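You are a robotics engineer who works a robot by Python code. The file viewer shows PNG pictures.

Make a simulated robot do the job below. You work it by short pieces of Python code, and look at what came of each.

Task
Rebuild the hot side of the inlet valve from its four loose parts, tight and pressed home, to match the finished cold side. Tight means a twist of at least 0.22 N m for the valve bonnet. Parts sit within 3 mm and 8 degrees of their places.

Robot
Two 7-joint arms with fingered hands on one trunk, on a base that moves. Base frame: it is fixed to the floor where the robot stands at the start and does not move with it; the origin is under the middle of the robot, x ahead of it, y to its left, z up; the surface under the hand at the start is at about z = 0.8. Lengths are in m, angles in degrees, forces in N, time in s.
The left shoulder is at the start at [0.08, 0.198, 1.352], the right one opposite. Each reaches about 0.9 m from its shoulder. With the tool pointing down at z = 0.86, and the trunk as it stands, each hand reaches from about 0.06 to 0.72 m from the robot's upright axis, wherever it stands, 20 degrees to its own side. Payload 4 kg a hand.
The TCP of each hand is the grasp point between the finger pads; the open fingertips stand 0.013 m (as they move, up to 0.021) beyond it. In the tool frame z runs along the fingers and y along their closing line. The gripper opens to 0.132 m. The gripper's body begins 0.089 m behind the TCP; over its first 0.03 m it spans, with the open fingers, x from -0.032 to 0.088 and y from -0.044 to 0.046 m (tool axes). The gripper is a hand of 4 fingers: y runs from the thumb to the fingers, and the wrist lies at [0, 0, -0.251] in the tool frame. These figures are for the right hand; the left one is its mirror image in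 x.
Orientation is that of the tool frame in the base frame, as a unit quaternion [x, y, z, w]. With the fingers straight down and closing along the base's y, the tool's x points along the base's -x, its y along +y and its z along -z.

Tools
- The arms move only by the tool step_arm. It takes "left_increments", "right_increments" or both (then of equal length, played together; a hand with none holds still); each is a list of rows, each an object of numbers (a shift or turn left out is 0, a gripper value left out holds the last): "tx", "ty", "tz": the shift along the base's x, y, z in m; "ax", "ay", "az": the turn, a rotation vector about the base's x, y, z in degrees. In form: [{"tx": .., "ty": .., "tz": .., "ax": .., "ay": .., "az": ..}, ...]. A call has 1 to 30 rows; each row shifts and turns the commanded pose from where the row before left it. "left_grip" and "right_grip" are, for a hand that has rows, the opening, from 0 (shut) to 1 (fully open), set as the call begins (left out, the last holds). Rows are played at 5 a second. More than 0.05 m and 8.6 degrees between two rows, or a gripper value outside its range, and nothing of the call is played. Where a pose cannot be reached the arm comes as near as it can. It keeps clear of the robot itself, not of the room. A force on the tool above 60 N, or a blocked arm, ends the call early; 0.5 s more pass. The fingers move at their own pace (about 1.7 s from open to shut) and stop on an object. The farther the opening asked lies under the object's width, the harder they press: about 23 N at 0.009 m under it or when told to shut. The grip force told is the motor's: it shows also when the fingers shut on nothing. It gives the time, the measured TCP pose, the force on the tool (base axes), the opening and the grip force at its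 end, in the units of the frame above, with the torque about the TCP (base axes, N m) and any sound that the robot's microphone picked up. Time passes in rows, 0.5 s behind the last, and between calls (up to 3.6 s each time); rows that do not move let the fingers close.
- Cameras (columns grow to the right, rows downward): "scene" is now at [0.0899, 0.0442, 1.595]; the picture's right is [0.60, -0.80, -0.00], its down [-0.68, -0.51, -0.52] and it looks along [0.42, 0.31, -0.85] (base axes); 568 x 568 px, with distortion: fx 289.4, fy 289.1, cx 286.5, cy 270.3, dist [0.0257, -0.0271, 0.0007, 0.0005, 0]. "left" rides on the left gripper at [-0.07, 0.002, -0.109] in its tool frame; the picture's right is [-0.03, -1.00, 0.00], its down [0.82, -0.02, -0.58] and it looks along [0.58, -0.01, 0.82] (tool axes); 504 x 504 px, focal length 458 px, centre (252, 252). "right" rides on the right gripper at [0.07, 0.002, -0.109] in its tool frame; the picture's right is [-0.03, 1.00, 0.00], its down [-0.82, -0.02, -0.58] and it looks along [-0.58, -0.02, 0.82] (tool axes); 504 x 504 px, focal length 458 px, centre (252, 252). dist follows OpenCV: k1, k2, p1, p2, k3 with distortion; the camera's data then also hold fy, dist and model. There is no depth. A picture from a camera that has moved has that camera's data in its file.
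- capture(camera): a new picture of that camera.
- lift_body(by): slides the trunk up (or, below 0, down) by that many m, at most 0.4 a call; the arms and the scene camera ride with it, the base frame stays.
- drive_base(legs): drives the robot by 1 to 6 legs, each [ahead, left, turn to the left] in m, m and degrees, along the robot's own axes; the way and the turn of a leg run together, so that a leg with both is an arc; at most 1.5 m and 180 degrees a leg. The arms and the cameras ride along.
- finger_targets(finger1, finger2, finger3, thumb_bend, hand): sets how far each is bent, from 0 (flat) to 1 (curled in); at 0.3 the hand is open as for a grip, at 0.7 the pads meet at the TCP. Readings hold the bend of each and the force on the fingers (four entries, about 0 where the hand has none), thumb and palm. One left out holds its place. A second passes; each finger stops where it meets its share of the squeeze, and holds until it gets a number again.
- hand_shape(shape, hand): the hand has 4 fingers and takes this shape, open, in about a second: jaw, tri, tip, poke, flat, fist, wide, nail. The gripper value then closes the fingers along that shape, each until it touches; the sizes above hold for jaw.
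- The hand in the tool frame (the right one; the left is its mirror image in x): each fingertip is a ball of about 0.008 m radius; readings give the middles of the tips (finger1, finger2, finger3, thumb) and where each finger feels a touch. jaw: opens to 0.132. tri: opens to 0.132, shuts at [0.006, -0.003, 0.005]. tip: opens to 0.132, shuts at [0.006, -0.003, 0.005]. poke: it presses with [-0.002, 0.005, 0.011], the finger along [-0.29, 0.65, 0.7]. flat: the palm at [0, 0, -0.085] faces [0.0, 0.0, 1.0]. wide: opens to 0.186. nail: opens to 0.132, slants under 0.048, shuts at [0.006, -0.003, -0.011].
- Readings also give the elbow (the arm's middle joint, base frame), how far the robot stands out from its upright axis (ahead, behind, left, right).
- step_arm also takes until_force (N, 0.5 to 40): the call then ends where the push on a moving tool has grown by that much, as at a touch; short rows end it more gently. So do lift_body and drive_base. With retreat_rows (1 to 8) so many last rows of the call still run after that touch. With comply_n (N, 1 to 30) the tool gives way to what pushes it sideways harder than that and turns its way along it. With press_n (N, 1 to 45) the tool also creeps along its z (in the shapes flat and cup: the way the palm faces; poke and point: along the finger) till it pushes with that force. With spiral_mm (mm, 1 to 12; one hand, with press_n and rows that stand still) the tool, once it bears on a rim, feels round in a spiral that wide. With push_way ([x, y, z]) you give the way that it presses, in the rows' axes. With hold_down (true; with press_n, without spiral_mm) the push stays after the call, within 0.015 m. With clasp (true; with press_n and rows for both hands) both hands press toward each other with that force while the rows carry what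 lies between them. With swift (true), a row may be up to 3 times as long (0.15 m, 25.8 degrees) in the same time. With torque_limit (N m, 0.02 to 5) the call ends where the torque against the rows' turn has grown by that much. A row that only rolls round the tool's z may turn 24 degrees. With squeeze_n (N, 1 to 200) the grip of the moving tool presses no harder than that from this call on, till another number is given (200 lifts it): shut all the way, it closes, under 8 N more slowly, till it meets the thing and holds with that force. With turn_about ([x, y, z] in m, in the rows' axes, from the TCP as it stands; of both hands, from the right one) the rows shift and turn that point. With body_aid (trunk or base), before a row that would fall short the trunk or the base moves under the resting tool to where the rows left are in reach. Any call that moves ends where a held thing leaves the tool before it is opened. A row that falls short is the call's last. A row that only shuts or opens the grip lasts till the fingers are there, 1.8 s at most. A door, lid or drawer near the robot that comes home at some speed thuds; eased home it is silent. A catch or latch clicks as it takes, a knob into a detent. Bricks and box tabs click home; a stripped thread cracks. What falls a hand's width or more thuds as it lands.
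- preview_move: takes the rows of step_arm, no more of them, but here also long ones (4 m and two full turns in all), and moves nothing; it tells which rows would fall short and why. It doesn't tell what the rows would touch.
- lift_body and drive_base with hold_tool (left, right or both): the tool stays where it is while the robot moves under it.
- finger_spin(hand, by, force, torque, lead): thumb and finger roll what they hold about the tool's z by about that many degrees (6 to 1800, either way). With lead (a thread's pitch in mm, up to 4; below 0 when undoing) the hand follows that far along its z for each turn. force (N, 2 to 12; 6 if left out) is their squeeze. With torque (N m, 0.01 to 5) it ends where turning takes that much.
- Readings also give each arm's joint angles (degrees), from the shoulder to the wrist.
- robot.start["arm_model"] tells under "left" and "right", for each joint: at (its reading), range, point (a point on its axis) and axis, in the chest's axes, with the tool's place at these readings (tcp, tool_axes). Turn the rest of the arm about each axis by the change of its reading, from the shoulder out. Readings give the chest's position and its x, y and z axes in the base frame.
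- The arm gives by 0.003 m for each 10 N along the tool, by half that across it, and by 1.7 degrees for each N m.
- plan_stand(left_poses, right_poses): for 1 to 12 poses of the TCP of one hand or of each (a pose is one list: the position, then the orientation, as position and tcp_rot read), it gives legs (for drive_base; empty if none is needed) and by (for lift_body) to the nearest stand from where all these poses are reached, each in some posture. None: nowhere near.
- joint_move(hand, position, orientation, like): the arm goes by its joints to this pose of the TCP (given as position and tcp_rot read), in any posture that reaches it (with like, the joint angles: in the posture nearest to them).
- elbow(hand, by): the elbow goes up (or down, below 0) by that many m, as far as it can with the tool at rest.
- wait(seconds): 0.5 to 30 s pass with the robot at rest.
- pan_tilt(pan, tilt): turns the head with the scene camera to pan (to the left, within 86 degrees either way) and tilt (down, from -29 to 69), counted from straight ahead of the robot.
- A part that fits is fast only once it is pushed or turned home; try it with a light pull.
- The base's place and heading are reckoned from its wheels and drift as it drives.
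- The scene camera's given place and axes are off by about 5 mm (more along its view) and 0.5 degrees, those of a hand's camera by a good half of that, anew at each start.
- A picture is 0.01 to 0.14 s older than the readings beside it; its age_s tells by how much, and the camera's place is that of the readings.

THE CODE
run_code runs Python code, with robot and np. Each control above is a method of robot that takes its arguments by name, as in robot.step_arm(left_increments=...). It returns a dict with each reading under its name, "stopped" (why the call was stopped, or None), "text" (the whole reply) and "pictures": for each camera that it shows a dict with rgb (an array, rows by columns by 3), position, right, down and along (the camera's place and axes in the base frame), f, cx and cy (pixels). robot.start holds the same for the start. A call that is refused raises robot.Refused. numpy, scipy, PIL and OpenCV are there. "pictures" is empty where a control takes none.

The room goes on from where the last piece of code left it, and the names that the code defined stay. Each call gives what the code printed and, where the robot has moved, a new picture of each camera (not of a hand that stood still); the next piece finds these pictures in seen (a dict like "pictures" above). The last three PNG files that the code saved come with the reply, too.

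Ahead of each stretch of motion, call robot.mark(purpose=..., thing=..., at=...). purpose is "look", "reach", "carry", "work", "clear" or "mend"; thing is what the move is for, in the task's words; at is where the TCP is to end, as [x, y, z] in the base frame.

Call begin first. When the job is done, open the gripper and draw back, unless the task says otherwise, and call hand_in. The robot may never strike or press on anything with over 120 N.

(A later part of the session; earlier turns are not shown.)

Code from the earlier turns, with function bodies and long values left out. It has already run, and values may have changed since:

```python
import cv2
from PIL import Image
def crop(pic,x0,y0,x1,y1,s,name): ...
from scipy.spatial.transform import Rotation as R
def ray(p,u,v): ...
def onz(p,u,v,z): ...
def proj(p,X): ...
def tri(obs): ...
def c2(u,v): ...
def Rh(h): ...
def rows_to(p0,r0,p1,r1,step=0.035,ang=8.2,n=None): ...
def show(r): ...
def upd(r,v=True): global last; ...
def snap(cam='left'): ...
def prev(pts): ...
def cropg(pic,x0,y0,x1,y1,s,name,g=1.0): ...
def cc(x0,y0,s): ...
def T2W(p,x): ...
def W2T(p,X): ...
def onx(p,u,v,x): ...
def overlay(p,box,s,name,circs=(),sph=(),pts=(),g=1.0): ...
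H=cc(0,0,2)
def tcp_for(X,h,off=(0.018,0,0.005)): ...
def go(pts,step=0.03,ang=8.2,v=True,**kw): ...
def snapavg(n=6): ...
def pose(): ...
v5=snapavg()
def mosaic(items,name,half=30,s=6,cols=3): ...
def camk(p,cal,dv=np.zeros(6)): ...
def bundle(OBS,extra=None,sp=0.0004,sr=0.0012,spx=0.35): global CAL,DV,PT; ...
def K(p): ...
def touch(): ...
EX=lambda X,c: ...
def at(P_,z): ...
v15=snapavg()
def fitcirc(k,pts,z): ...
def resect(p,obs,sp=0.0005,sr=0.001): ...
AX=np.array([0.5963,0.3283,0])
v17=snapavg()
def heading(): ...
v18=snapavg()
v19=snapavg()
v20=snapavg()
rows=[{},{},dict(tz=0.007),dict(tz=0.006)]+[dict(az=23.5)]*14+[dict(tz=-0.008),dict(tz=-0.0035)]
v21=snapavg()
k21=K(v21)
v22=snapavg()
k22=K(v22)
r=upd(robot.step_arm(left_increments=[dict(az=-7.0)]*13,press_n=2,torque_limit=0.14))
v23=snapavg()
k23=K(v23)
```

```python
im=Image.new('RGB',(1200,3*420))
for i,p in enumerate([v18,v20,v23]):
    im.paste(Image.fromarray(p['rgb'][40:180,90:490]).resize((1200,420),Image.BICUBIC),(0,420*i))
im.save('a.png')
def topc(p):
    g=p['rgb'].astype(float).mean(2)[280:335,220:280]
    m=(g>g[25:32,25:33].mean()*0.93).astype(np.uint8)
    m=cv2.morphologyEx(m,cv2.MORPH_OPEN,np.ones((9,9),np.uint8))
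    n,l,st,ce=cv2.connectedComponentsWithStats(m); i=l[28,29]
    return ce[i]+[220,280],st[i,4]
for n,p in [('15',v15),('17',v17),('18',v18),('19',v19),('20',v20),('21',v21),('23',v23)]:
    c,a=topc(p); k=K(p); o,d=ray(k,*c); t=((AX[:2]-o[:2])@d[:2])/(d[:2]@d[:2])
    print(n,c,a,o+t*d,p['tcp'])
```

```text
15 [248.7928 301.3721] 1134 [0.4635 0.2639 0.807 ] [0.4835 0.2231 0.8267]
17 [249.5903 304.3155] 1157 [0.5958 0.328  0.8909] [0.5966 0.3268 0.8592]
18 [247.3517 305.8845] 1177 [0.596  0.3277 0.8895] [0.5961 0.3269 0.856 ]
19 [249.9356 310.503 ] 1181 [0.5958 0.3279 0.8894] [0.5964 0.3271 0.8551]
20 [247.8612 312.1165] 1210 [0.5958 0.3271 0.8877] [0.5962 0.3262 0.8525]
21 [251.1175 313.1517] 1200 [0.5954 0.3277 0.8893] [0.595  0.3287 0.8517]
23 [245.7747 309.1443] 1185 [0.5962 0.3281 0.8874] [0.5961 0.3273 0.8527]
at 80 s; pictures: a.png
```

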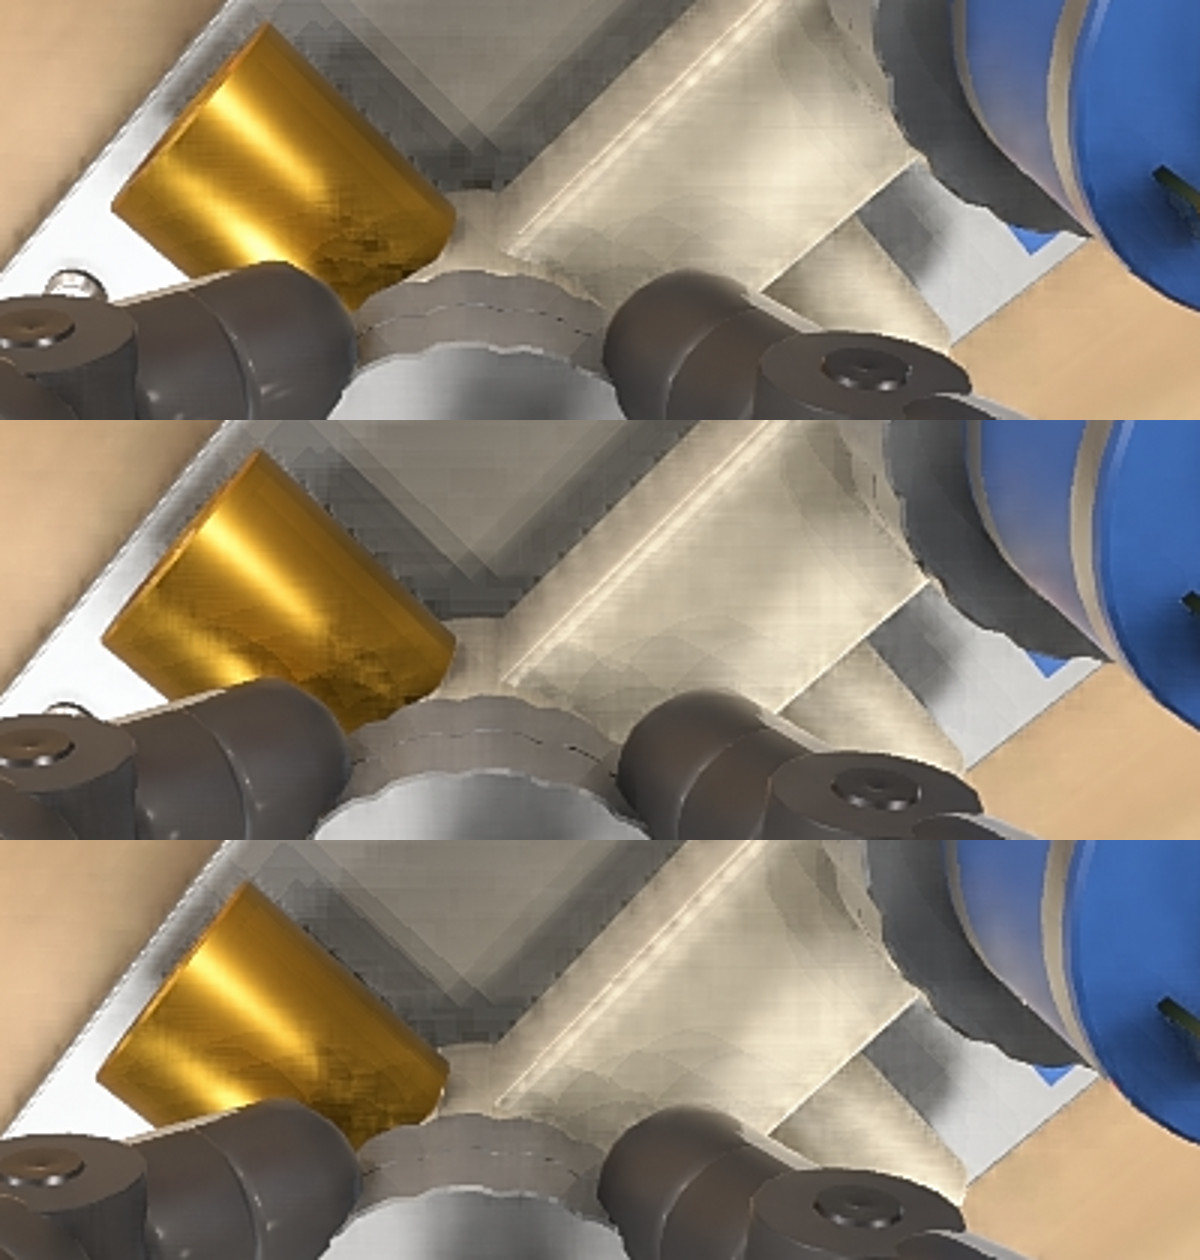

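```python
robot.mark(purpose="work",thing="valve bonnet",at=[0.5965,0.3275,0.852])
rows=[{},{},dict(tz=0.007),dict(tz=0.006,tx=0.0003,ty=0.0003)]+[dict(az=23.6)]*14+[dict(tz=-0.008),dict(tz=-0.0045)]
r=upd(robot.step_arm(left_increments=rows,left_grip=0.29),False); print(r['stopped'],r['left_position'],r['left_ft_force'],r['left_finger forces'])
v24=snapavg(3)
if r['stopped'] is None and max(r['left_finger forces'])<0.6:
    r=upd(robot.step_arm(left_increments=[{},{}],left_grip=0.0,squeeze_n=9),False); print(r['left_ft_force'],r['left_finger forces']); touch()
    if min(r['left_finger forces'][i] for i in (0,1,2,4))>0.8:
        r=upd(robot.step_arm(left_increments=[dict(az=-11.0)]*30,press_n=2,torque_limit=0.13)); touch()
v25=snapavg(); k25=K(v25); print(k25['tcp'],heading())
```

```text
None [0.5949, 0.3258, 0.852] [0.0, -0.1, -0.5] [0.0, 0.1, 0.0, 0.0, 0.1, 0.0]
[-0.1, 0.0, -0.2] [6.4, 5.2, 6.5, 0.0, 5.5, 0.0]
['left_bend: [0.63, 0.61, 0.64, 0.64]', 'left_touch: [[-0.0159, 0.0164, 0.0058], [0.0144, 0.0192, 0.0053], [0.0153, -0.0147, 0.0059], [-0.0146, -0.0128, 0.0068]]']
stopped stopped in row 9 (left hand): the torque grew by the amount asked; the commanded pose is now the measured one
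t 89.0
left_position [0.5962, 0.3283, 0.8513]
left_tcp_rot [0.928, 0.372, 0.001, 0.0]
left_ft_force [0.3, 2.4, 0.4]
left_ft_torque [0.05, 0.03, -0.14]
left_gripper_width 0.0235
left_finger_force 9.5
left_finger forces [10.5, 7.2, 12.3, 0.0, 7.8, 0.0]
left_fingertips [[-0.0177, 0.0194, 0.0051], [0.0184, 0.0219, 0.0038], [0.0179, -0.0195, 0.0049], [-0.0192, -0.0165, 0.0047]]
left_joint angles [14.2, 28.8, 13.1, 54.9, 139.6, 119.3, 78.9]
["left joints allow a turn about the tool's z of: [260.0, -90.0]", 'stopped in row 9 (left hand): the torque grew by the amount asked; the commanded pose is now the measured one']
['left_bend: [0.63, 0.62, 0.64, 0.64]', 'left_touch: [[-0.0143, 0.0149, 0.0048], [0.0139, 0.0181, 0.0041], [0.0153, -0.0148, 0.0062], [-0.0159, -0.0128, 0.0067]]']
[0.5963 0.3301 0.8513] 43.61458368865105
at 89 s; pictures: scene, left
```

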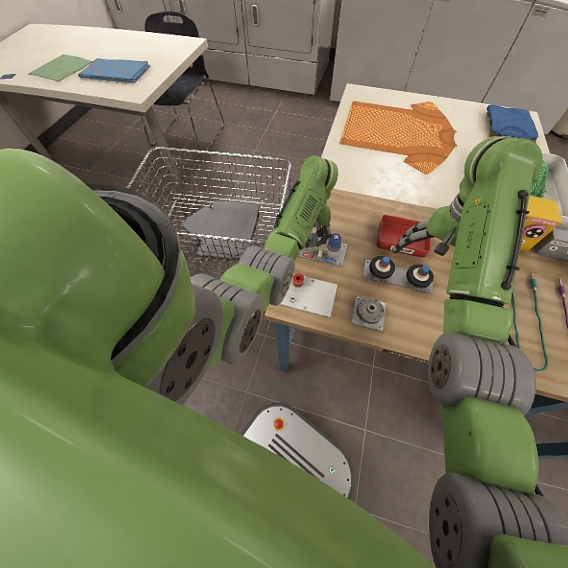

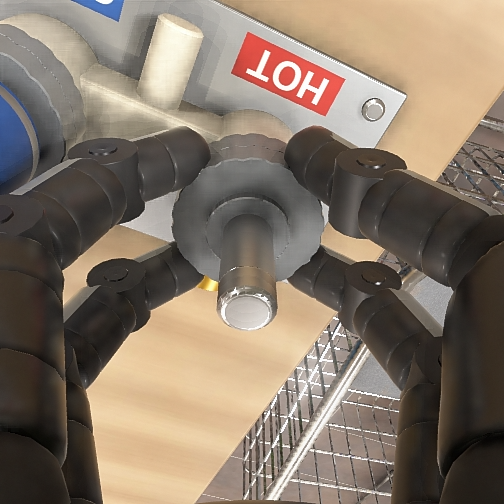

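```python
robot.mark(purpose="work",thing="valve bonnet",at=[0.5962,0.3283,0.8513])
tq=-0.14
for i in range(8):
    n=4 if tq<0.1 else 2
    r=upd(robot.step_arm(left_increments=[dict(az=-1.5)]*n+[{},{},{}],torque_limit=float(max(0.1,0.40-tq))),False)
    print(r['stopped'],r['left_ft_torque'],r['left_ft_force'],r['left_finger forces'],round(heading(),1),[l for l in r['text'].split('\n') if 'mean' in l or 'sound' in l or 'heard' in l])
    tq=r['left_ft_torque'][2]
    if r['stopped'] or tq>=0.28: break
touch()
v26=snapavg()
```

```text
None [0.03, 0.05, 0.19] [0.9, 2.6, 0.8] [9.4, 10.6, 9.9, 0.1, 8.9, 0.0] 38.1 ['left_mean force: [1.23, 2.01, 1.31]', 'right_mean force: [-0.34, -0.41, 0.05]']
None [0.05, 0.0, 0.32] [1.6, 1.6, 0.7] [8.4, 11.9, 10.5, 0.0, 11.6, 0.1] 35.0 ['left_mean force: [1.2, 1.92, 0.78]', 'right_mean force: [-0.24, -0.03, 0.14]']
['left_bend: [0.63, 0.62, 0.64, 0.64]', 'left_touch: [[-0.0153, 0.0148, 0.0049], [0.0147, 0.0178, 0.0041], [0.0151, -0.0149, 0.0055], [-0.0155, -0.0134, 0.0048]]']
at 92 s; pictures: scene, left
```

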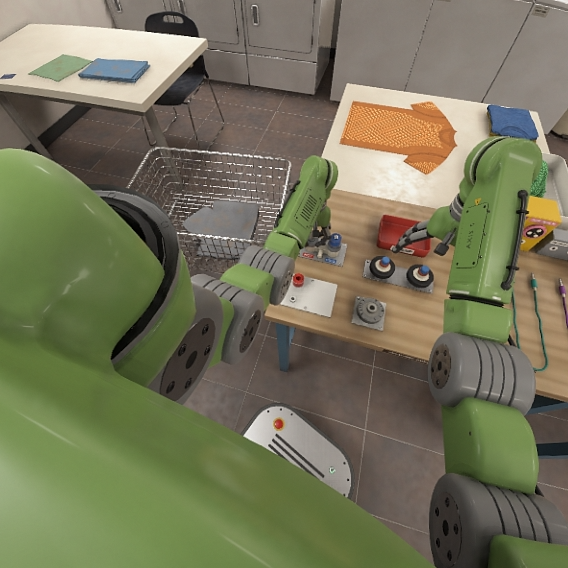

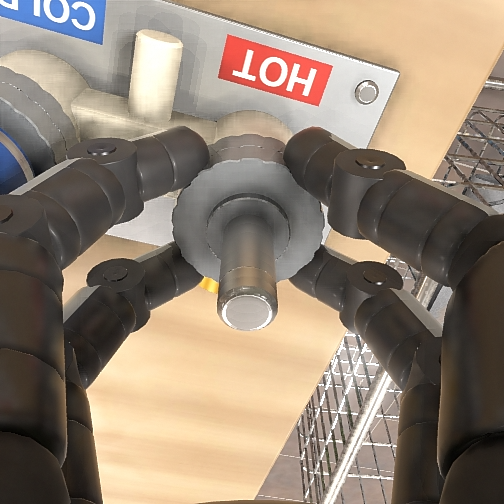

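```python
r=upd(robot.wait(seconds=0.5),False); print(r['left_ft_torque'],r['left_ft_force'])
if r['left_ft_torque'][2]>=0.275:
    robot.mark(purpose="clear",thing="valve bonnet",at=[0.525,0.302,0.897])
    rows=[{},{},{},dict(tz=0.008),dict(tz=0.016,tx=-0.001),dict(tz=0.016,tx=-0.009,ty=-0.005),dict(tz=0.006,tx=-0.028,ty=-0.011),dict(tx=-0.033,ty=-0.011)]
    r=upd(robot.step_arm(left_increments=rows,left_grip=0.25)); touch()
    v27=snapavg(); k27=K(v27); print(k27['tcp'],heading())
    overlay(k27,(0,0,504,504),2,'a.png',circs=[(at(AX,0.8527),0.0218),(at(AX,0.8878),0.0045),(at(PT['coldtop'],0.8878),0.0045)])
```

```text
[0.07, 0.02, 0.31] [1.5, 1.4, 0.8]
stopped None
t 96.6
left_position [0.524, 0.3011, 0.8954]
left_tcp_rot [0.955, 0.297, 0.0, 0.001]
left_ft_force [0.2, -0.1, -0.2]
left_ft_torque [0.03, -0.02, 0.01]
left_gripper_width 0.034
left_finger_force 0.1
left_finger forces [0.0, 0.0, 0.1, 0.0, 0.0, 0.1]
left_fingertips [[-0.0177, 0.0255, 0.0046], [0.018, 0.024, 0.0047], [0.0181, -0.0252, 0.0049], [-0.0184, -0.0255, 0.0055]]
left_joint angles [13.2, 6.9, 31.8, 71.6, 124.4, 142.6, 55.6]
["left joints allow a turn about the tool's z of: [240.0, -120.0]"]
['left_bend: [0.6, 0.6, 0.6, 0.59]']
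[0.5238 0.3017 0.8955] 34.58089954315005
at 97 s; pictures: scene, left, a.png
```

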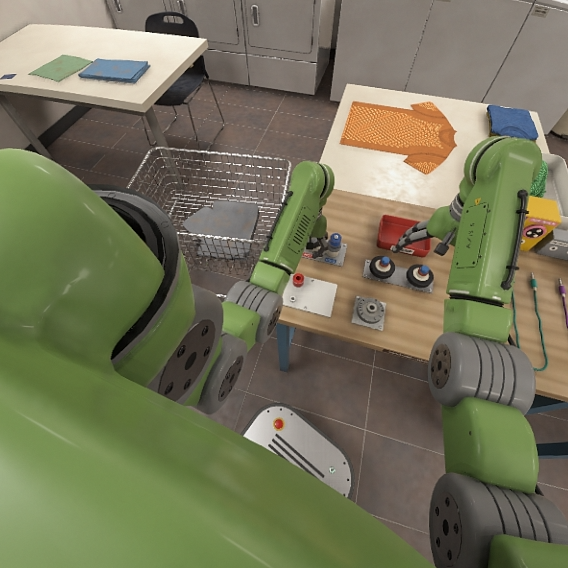

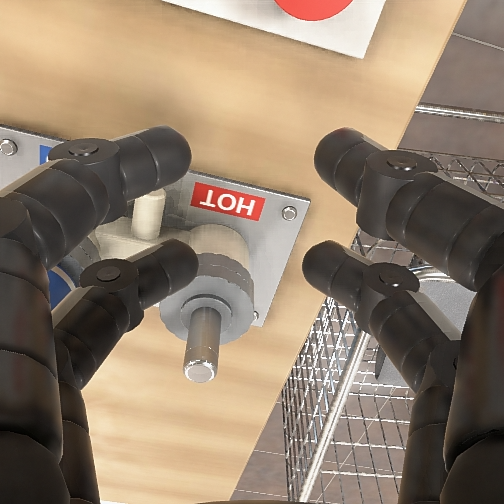

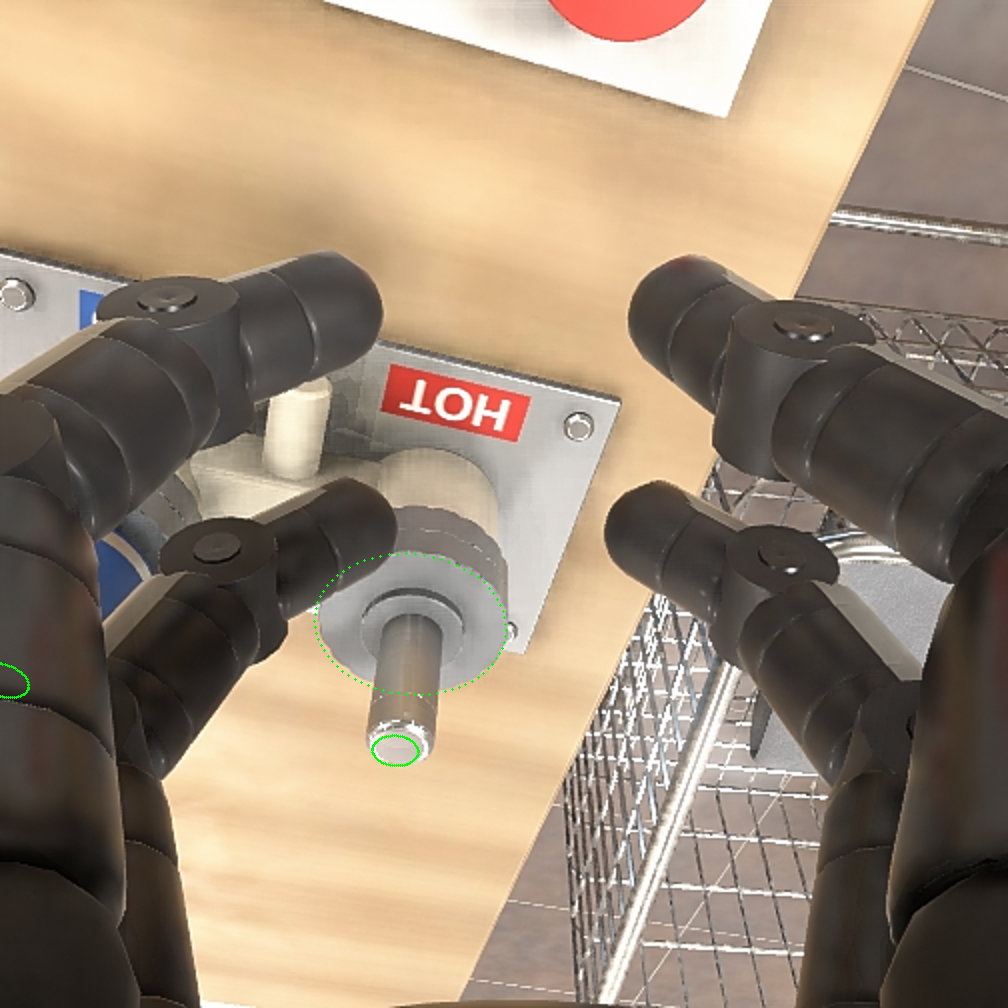

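```python
A27=cc(0,0,2)
k27=resect(v27,[(PT['t1'],A27(726,117)),(PT['s1'],A27(578,428)),(PT['pc'],A27(620,404)),(PT['s3'],A27(12,295))])
o,d=ray(k27,*A27(399,748)); t=((AX[:2]-o[:2])@d[:2])/(d[:2]@d[:2]); print('hot top',o+t*d)
k5=K(v5); Cc=cc(100,320,6)
a=onz(k5,*Cc(195,950),0.890); b=onz(k5,*Cc(495,870),0.890); print('cold terminals',a,b,np.degrees(np.arctan2(*(b-a)[1::-1])),(a+b)/2)
a=onz(k5,*Cc(216,857),0.8825); b=onz(k5,*Cc(505,779),0.8825); print('cold terminals base',a,b,np.degrees(np.arctan2(*(b-a)[1::-1])),(a+b)/2)
k15=K(v15)
a=onz(k15,231.5,382,0.841); b=onz(k15,226.5,427,0.841); print('red',a,b,np.degrees(np.arctan2(*(b-a)[1::-1])),(a+b)/2)
a=onz(k5,*H(258,122),0.837); b=onz(k5,*H(391,52),0.837); print('red',a,b,np.degrees(np.arctan2(*(b-a)[1::-1])),(a+b)/2)
print('valve',np.degrees(np.arctan2(*(AX-PT['coldtop'])[1::-1])),np.degrees(np.arctan2(*(PT['s1']-PT['s3'])[1::-1])))
CO=PT['coil']
g=np.array([CO[0],CO[1],0.865])
robot.mark(purpose="reach",thing="coil",at=g.tolist())
r=go([(g+[0.012,0.004,0.014],35,0.03),(g,35,0.012)],left_grip=0.22,rest=1)
v28=snapavg(); k28=K(v28); print(k28['tcp'],heading())
overlay(k28,(170,100,330,260),6,'a.png',circs=[(CO,0.0067),(CO,0.0168),(at(CO,0.8056),0.0168)])
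```

```text
resect [-0.0001 -0.0003  0.0002  0.     -0.     -0.0002] [ 0.1934 -0.2564  0.1253  0.7054 -0.5009 -0.3173  0.0752 -0.0852]
hot top [0.5961 0.3286 0.887 ]
cold terminals [0.6285 0.247  0.89  ] [0.6196 0.2706 0.89  ] 110.63029944120304 [0.6241 0.2588 0.89  ]
cold terminals base [0.629  0.2469 0.8825] [0.6204 0.2704 0.8825] 110.22505026995836 [0.6247 0.2587 0.8825]
red [0.4663 0.2706 0.841 ] [0.4576 0.2936 0.841 ] 110.82146870858321 [0.4619 0.2821 0.841 ]
red [0.4667 0.27   0.837 ] [0.4577 0.2935 0.837 ] 111.11825518718318 [0.4622 0.2817 0.837 ]
valve 110.8377208185096 110.91871402221153
stopped None
t 98.3
left_position [0.4629, 0.2811, 0.867]
left_tcp_rot [0.954, 0.301, 0.004, 0.001]
left_ft_force [-1.0, 0.1, 0.5]
left_ft_torque [0.0, 0.0, -0.03]
left_gripper_width 0.0297
left_finger_force 0.2
left_finger forces [0.0, 0.1, 0.0, 0.0, 0.0, 0.0]
left_fingertips [[-0.0175, 0.0225, 0.0051], [0.0176, 0.0217, 0.0055], [0.0181, -0.0232, 0.0051], [-0.0185, -0.0227, 0.0054]]
left_joint angles [12.5, -6.4, 32.4, 83.9, 125.5, 141.0, 58.0]
["left joints allow a turn about the tool's z of: [240.0, -120.0]"]
[0.4618 0.2838 0.8672] 35.029162642605336
at 98 s; pictures: scene, left, a.png
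```

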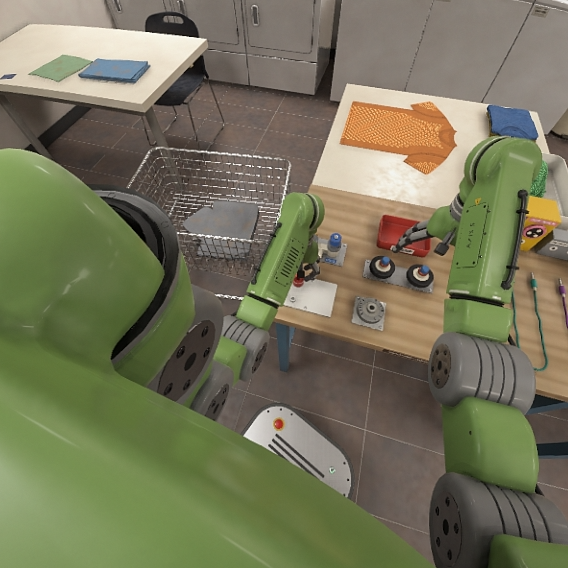

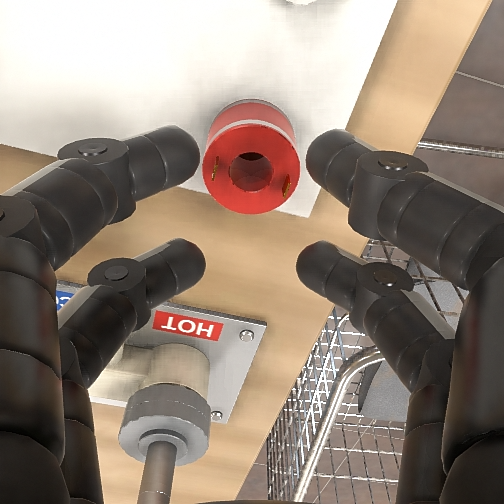

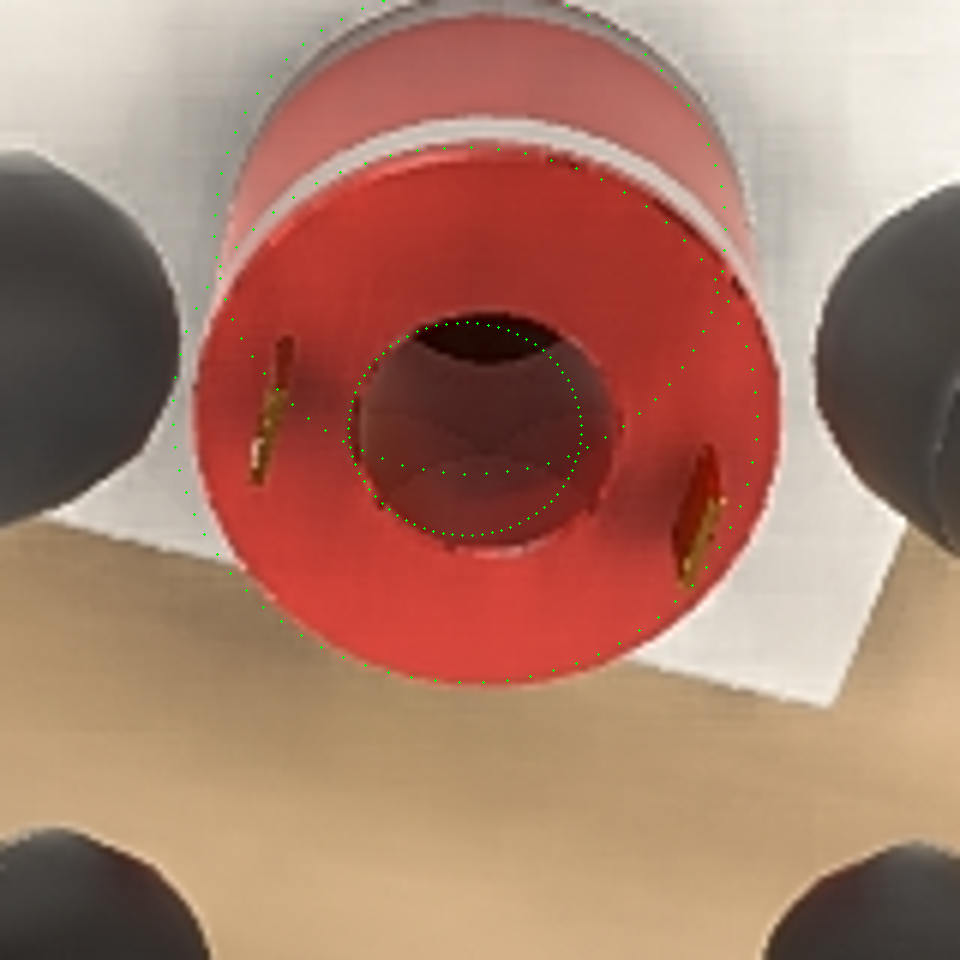

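```python
A28=cc(170,100,6)
k28=resect(v28,[(PT['t1'],A28(831,707)),(CO,A28(487,431)),(PT['s1'],(246.5,336.5))])
print(k28['tcp'],R.from_quat(k28['q']).apply([0,0,1]))
g=np.array([CO[0],CO[1],0.829]); d=g-k28['tcp']; print(d)
rv=(Rh(35)*R.from_quat(k28['q']).inv()).as_rotvec(degrees=True); print(rv)
robot.mark(purpose="reach",thing="coil",at=g.tolist())
r=upd(robot.step_arm(left_increments=[dict(tx=float(d[0]),ty=float(d[1]),tz=float(d[2]+0.022),ax=float(rv[0]*.6),ay=float(rv[1]*.6)),dict(tz=-0.015),dict(tz=-0.007)],left_grip=0.19),False)
print(r['left_position'],r['left_finger forces'])
r=upd(robot.step_arm(left_increments=[{},{}],left_grip=0.0,squeeze_n=12)); touch()
v29=snapavg(); k29=K(v29); print(k29['tcp'],heading())
overlay(k29,(170,130,330,290),6,'a.png',circs=[(CO,0.0075),(CO,0.0168),(at(CO,0.8056),0.0168)])
```

```text
resect [ 0.0007 -0.001   0.0003 -0.0001 -0.0004 -0.0003] [-0.0142 -0.1866 -0.0722 -0.074  -0.2924  0.3805]
[0.4624 0.2828 0.8675] [ 0.0089 -0.0002 -1.    ]
[-0.0005 -0.0007 -0.0385]
[ 0.0137  0.5095 -0.0102]
[0.4615, 0.2805, 0.8277] [0.0, 0.0, 0.0, 0.0, 0.0, 0.1]
stopped None
t 100.5
left_position [0.4614, 0.2805, 0.8272]
left_tcp_rot [0.953, 0.302, -0.003, -0.001]
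left_ft_force [-0.2, 0.6, -0.2]
left_ft_torque [0.01, -0.01, 0.0]
left_gripper_width 0.0119
left_finger_force 11.5
left_finger forces [7.7, 6.9, 7.5, 0.0, 6.4, 0.0]
left_fingertips [[-0.017, 0.0119, 0.0044], [0.0181, 0.012, 0.0039], [0.0182, -0.0115, 0.0052], [-0.0188, -0.0108, 0.004]]
left_joint angles [12.2, -3.7, 25.4, 82.3, 132.0, 131.4, 65.0]
["left joints allow a turn about the tool's z of: [250.0, -110.0]"]
['left_bend: [0.68, 0.68, 0.68, 0.67]', 'left_touch: [[-0.0142, 0.009, 0.0038], [0.0134, 0.0098, 0.0043], [0.0145, -0.0093, 0.0047], [-0.0139, -0.0083, 0.0037]]']
[0.4625 0.2815 0.8275] 35.071861835882366
at 100 s; pictures: scene, left, a.png
```

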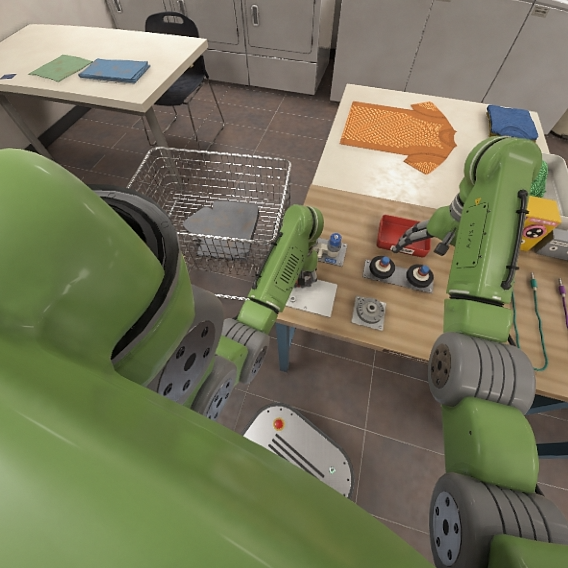

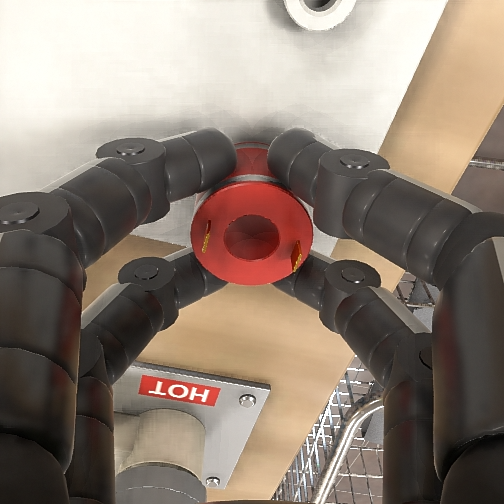

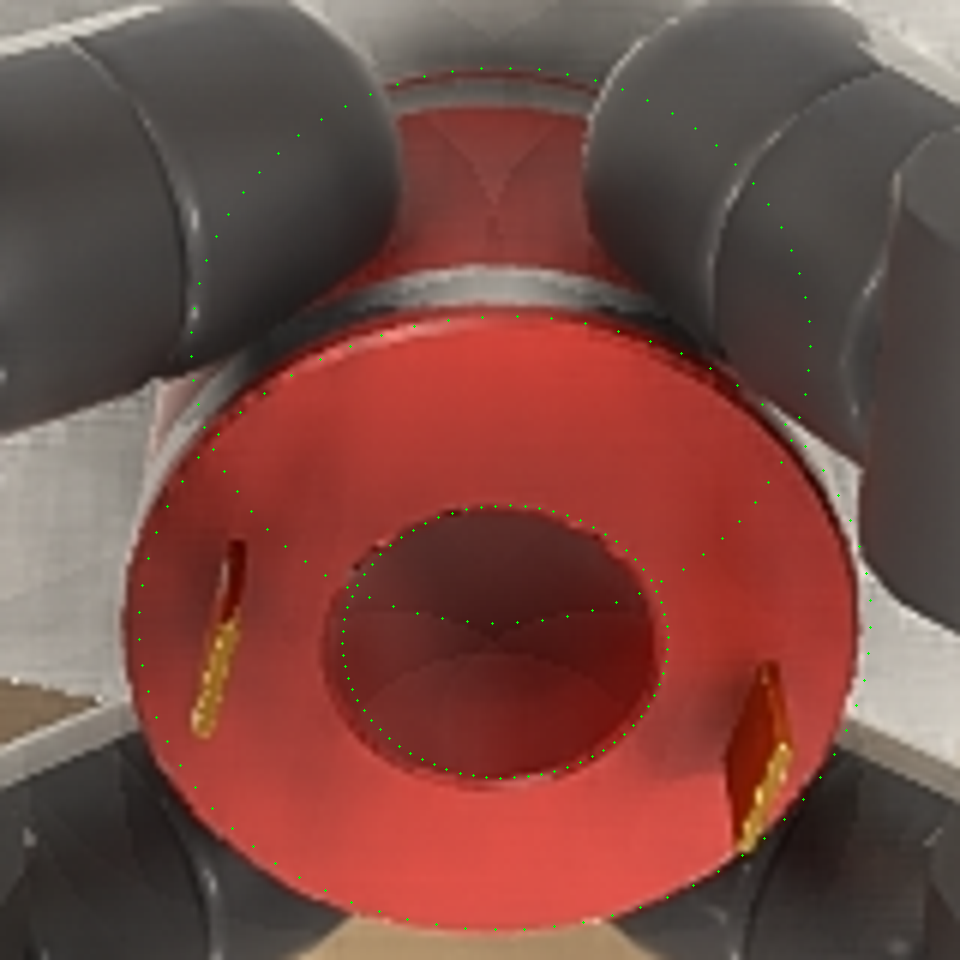

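```python
A29=cc(170,130,6)
ct=onz(k29,*A29(491,645),CO[2]); ctT=W2T(k29,ct); print(ctT)
cbT=ctT+[0,0,0.028]
g=tcp_for(at(AX,0.893),35,cbT); print(g)
p0=k29['tcp']
robot.mark(purpose="carry",thing="coil",at=g.tolist())
r=go([(p0+[0,0,0.02],35,0.01),(p0+[0.03,0.01,0.07],35,0.03),(g+[-0.05,-0.017,0.01],35,0.032),(g+[-0.005,-0.002,0.006],35,0.025),(g,35,0.009)],rest=1); touch()
v30=snapavg(); k30=K(v30); print(k30['tcp'],g,heading())
overlay(k30,(150,50,350,300),4,'a.png',circs=[(T2W(k30,ctT),0.0168),(T2W(k30,cbT),0.0168),(at(AX,0.852),0.0218),(at(AX,0.8547),0.0118),(at(AX,0.8547),0.006)],pts=[PT['s1'],PT['pc']])
```

```text
[-0.0003 -0.0002 -0.0061]
[0.5966 0.3283 0.9149]
stopped None
t 103.1
left_position [0.5978, 0.3283, 0.9165]
left_tcp_rot [0.953, 0.301, 0.001, 0.0]
left_ft_force [-0.3, 0.3, -1.0]
left_ft_torque [0.04, 0.0, 0.0]
left_gripper_width 0.0104
left_finger_force 11.8
left_finger forces [11.0, 11.2, 10.7, 0.0, 10.5, 0.1]
left_fingertips [[-0.0186, 0.0109, 0.0038], [0.018, 0.0116, 0.0035], [0.0182, -0.0115, 0.0052], [-0.0183, -0.009, 0.0038]]
left_joint angles [14.2, 27.4, 21.0, 57.9, 130.1, 134.3, 61.0]
["left joints allow a turn about the tool's z of: [240.0, -110.0]"]
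['left_bend: [0.69, 0.69, 0.68, 0.67]', 'left_touch: [[-0.0142, 0.0088, 0.0046], [0.014, 0.0076, 0.0043], [0.0148, -0.0095, 0.0039], [-0.0145, -0.0081, 0.0045]]']
[0.5986 0.3294 0.9156] [0.5966 0.3283 0.9149] 35.0240435797726
at 103 s; pictures: scene, left, a.png
```

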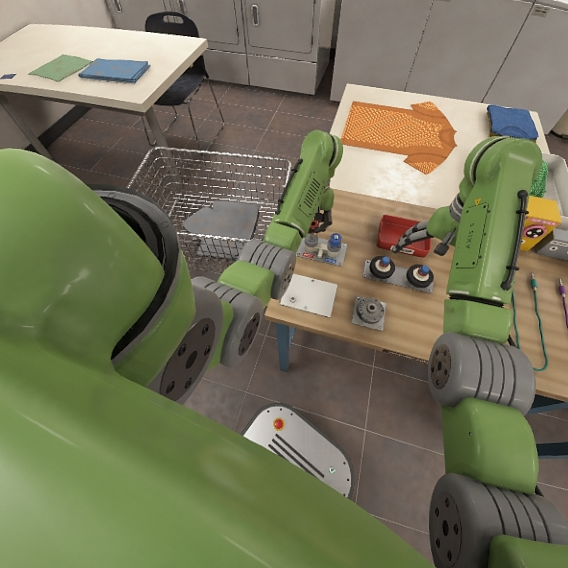

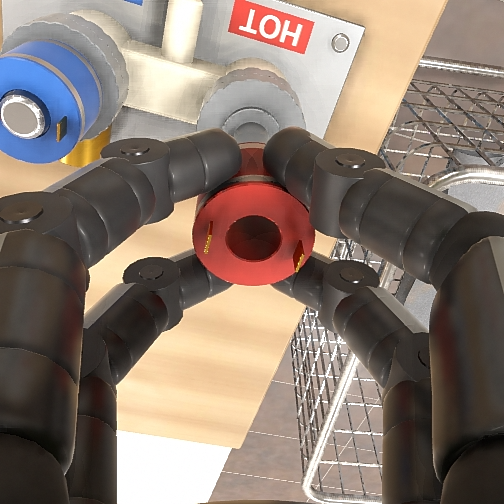

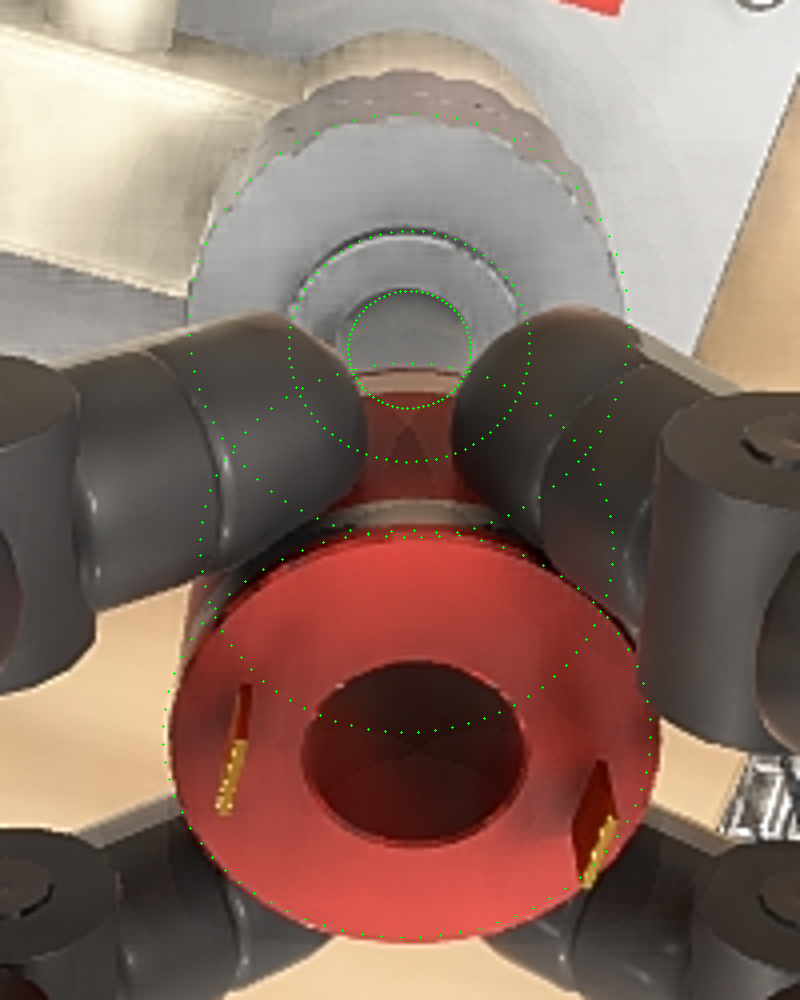

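```python
robot.mark(purpose="carry",thing="coil",at=[0.5968,0.3279,0.877])
rows=[dict(tx=-0.0017,ty=-0.0015,tz=-0.002),dict(tz=-0.002),dict(tz=-0.003)]+[dict(tz=-0.004)]*6+[dict(tz=-0.002)]*6
r=upd(robot.step_arm(left_increments=rows,until_force=4)); touch()
v31=snapavg(); k31=K(v31); print(k31['tcp'],T2W(k31,cbT),heading())
overlay(k31,(150,80,350,300),4,'a.png',circs=[(T2W(k31,ctT),0.0168),(at(AX,0.852),0.0218),(at(AX,0.887),0.0045)])
```

```text
stopped stopped in row 15 (left hand): the force on the tool changed by as much as was asked; the commanded pose now lies on the row's line, as far along as the tool got
t 106.5
left_position [0.596, 0.3269, 0.8761]
left_tcp_rot [0.953, 0.301, 0.001, 0.0]
left_ft_force [3.0, 2.1, -1.1]
left_ft_torque [0.06, 0.0, -0.04]
left_gripper_width 0.0105
left_finger_force 11.9
left_finger forces [11.4, 13.3, 12.8, 0.0, 10.7, 0.0]
left_fingertips [[-0.0186, 0.0109, 0.0038], [0.018, 0.0116, 0.0035], [0.0181, -0.012, 0.004], [-0.0183, -0.009, 0.0038]]
left_joint angles [14.0, 27.9, 15.8, 57.4, 135.8, 125.4, 67.0]
["left joints allow a turn about the tool's z of: [250.0, -100.0]", 'heard: snap', "stopped in row 15 (left hand): the force on the tool changed by as much as was asked; the commanded pose now lies on the row's line, as far along as the tool got"]
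['left_bend: [0.69, 0.69, 0.68, 0.67]', 'left_touch: [[-0.014, 0.0084, 0.0038], [0.0135, 0.008, 0.0046], [0.0138, -0.0094, 0.0054], [-0.0147, -0.0071, 0.0036]]']
[0.5971 0.3278 0.8767] [0.5968 0.3278 0.8547] 35.147166896434015
at 107 s; pictures: scene, left, a.png
```

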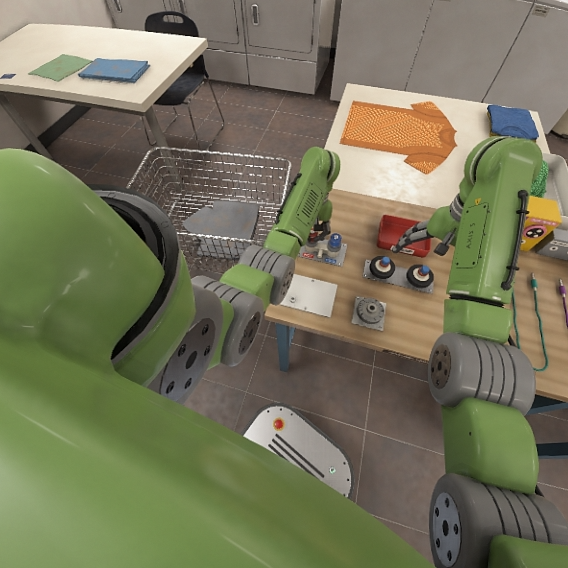

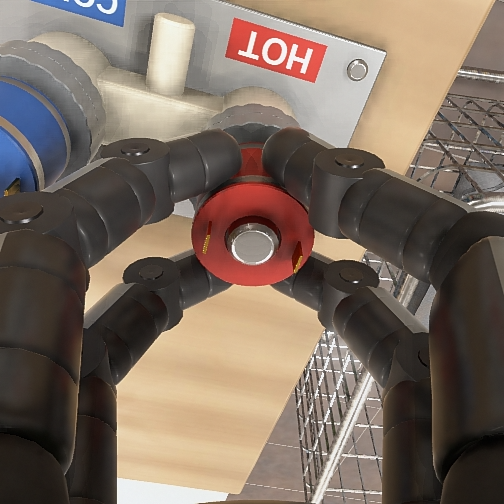

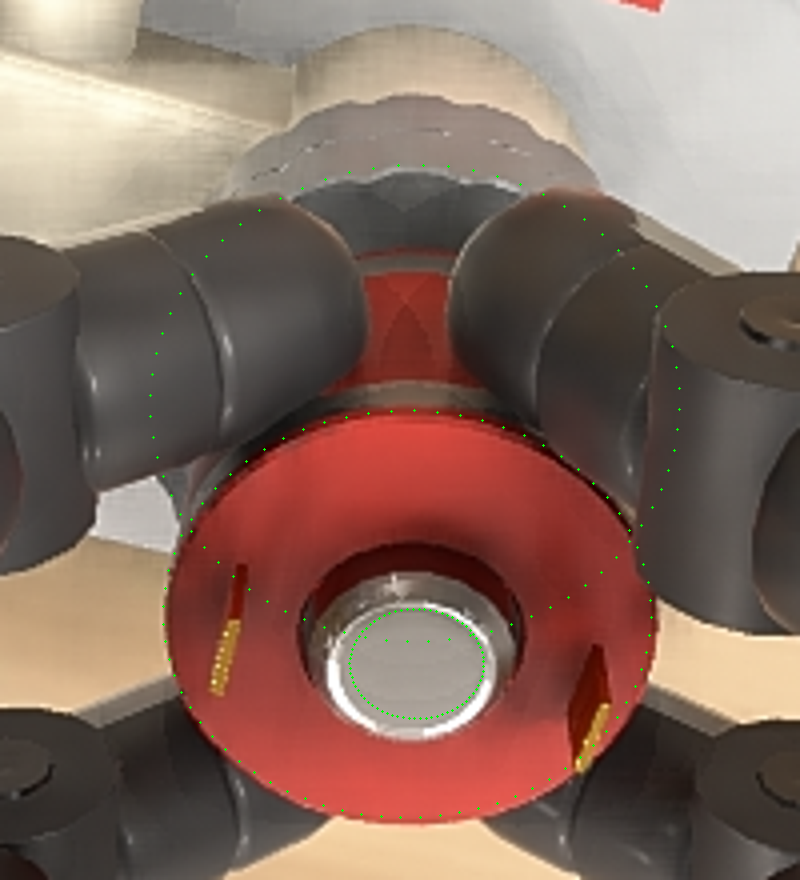

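```python
robot.mark(purpose="work",thing="coil",at=[0.5968,0.3279,0.875])
r=upd(robot.step_arm(left_increments=[dict(tx=0.0003,ty=0.0002),{},{},{},{}],press_n=12)); touch()
v32=snapavg(3); print(v32['tcp'])
```

```text
stopped None
t 107.8
left_position [0.5965, 0.3276, 0.8749]
left_tcp_rot [0.954, 0.301, 0.005, 0.0]
left_ft_force [-1.0, 2.1, 12.4]
left_ft_torque [0.02, 0.04, -0.02]
left_gripper_width 0.0114
left_finger_force 12.1
left_finger forces [14.5, 13.3, 14.7, 0.1, 12.8, 0.0]
left_fingertips [[-0.0186, 0.0109, 0.0038], [0.018, 0.0116, 0.0035], [0.0181, -0.012, 0.004], [-0.0183, -0.009, 0.0038]]
left_joint angles [14.0, 28.4, 15.0, 57.0, 136.6, 124.2, 67.7]
["left joints allow a turn about the tool's z of: [250.0, -100.0]"]
['left_bend: [0.69, 0.69, 0.68, 0.67]', 'left_touch: [[-0.0137, 0.0077, 0.0058], [0.0143, 0.0081, 0.0038], [0.0148, -0.009, 0.0052], [-0.0139, -0.0081, 0.0042]]']
[0.5981 0.3267 0.8743]
at 108 s; pictures: scene
```

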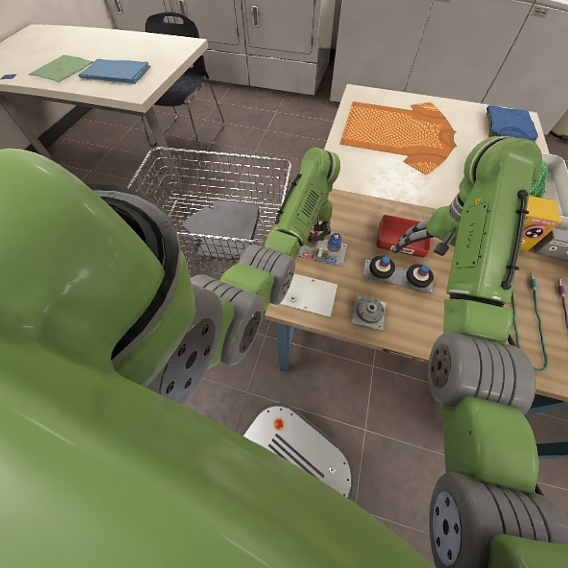

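```python
robot.mark(purpose="work",thing="coil",at=[0.5965,0.3276,0.877])
r=upd(robot.step_arm(left_increments=[{},{},{}],press_n=3,push_way=[0,0,1])); touch()
v33=snapavg(3); print(v33['tcp'])
im=Image.new('RGB',(1200,600))
for i,p in enumerate([v31,v33]): im.paste(Image.fromarray(p['rgb'][90:290,150:350]).resize((600,600),Image.BICUBIC),(600*i,0))
im.save('a.png')
```

```text
stopped None
t 108.8
left_position [0.5953, 0.3267, 0.883]
left_tcp_rot [0.953, 0.302, 0.004, 0.0]
left_ft_force [3.9, 1.3, -2.7]
left_ft_torque [0.03, -0.01, -0.02]
left_gripper_width 0.0107
left_finger_force 11.6
left_finger forces [12.0, 14.2, 13.5, 0.0, 10.5, 0.0]
left_fingertips [[-0.0186, 0.0109, 0.0038], [0.018, 0.0116, 0.0035], [0.0181, -0.012, 0.004], [-0.0183, -0.009, 0.0038]]
left_joint angles [14.1, 27.5, 16.7, 57.9, 134.9, 127.0, 66.0]
["left joints allow a turn about the tool's z of: [250.0, -100.0]", 'heard: pop']
['left_bend: [0.69, 0.69, 0.68, 0.67]', 'left_touch: [[-0.0146, 0.0083, 0.0036], [0.0138, 0.0086, 0.0051], [0.0139, -0.0089, 0.0042], [-0.0153, -0.007, 0.0036]]']
[0.5969 0.3274 0.8828]
at 109 s; pictures: scene, left, a.png
```

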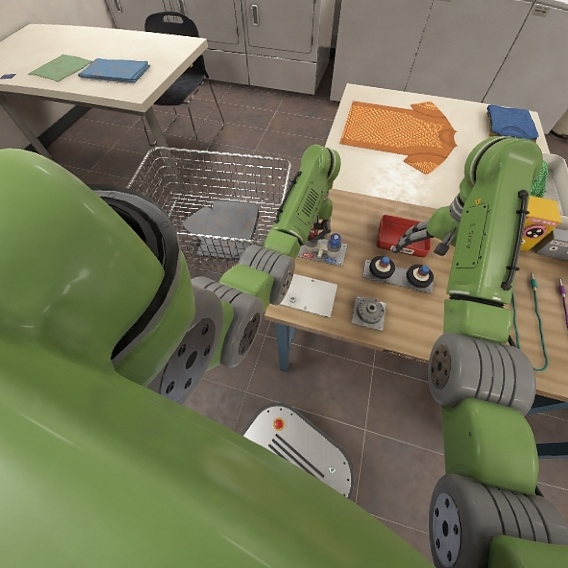

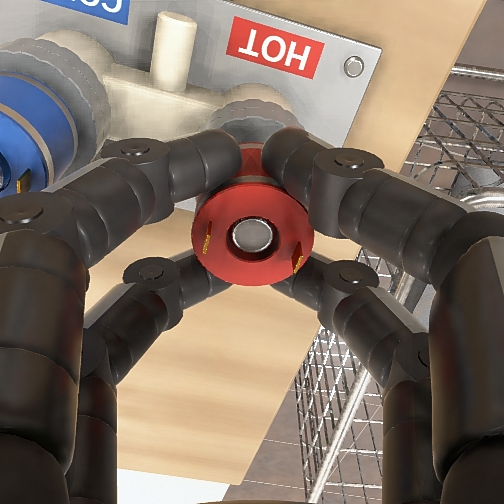

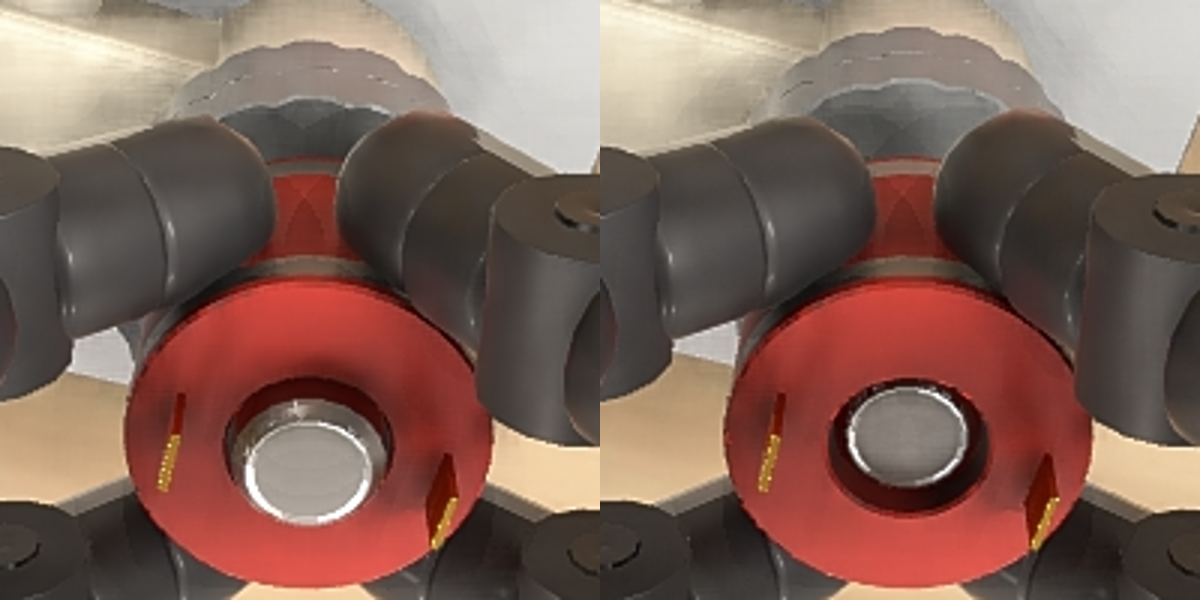

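```python
robot.mark(purpose="mend",thing="coil",at=[0.5968,0.3279,0.875])
r=upd(robot.step_arm(left_increments=[dict(tx=0.0004,ty=0.0002,tz=-0.002),dict(tz=-0.002),dict(tz=-0.0015),{},{},{},{},{}],press_n=11)); touch()
v34=snapavg(3); print(v34['tcp'],heading())
im=Image.new('RGB',(1200,600))
for i,p in enumerate([v32,v34]): im.paste(Image.fromarray(p['rgb'][90:290,150:350]).resize((600,600),Image.BICUBIC),(600*i,0))
im.save('a.png')
```

```text
stopped None
t 110.6
left_position [0.5963, 0.327, 0.8748]
left_tcp_rot [0.953, 0.301, 0.004, -0.001]
left_ft_force [-1.2, 2.0, 9.6]
left_ft_torque [0.01, 0.05, -0.04]
left_gripper_width 0.0113
left_finger_force 12.0
left_finger forces [15.4, 13.8, 15.6, 0.0, 13.4, 0.0]
left_fingertips [[-0.0178, 0.0098, 0.0038], [0.0186, 0.0098, 0.0049], [0.0181, -0.012, 0.004], [-0.0183, -0.009, 0.0038]]
left_joint angles [14.0, 28.4, 15.1, 57.0, 136.5, 124.3, 67.6]
["left joints allow a turn about the tool's z of: [250.0, -100.0]", 'heard: snap']
['left_bend: [0.69, 0.69, 0.68, 0.67]', 'left_touch: [[-0.0138, 0.0076, 0.0041], [0.0139, 0.0072, 0.004], [0.0139, -0.0092, 0.0048], [-0.015, -0.0078, 0.004]]']
[0.5959 0.3278 0.8737] 35.128261927636444
at 111 s; pictures: scene, left, a.png
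```

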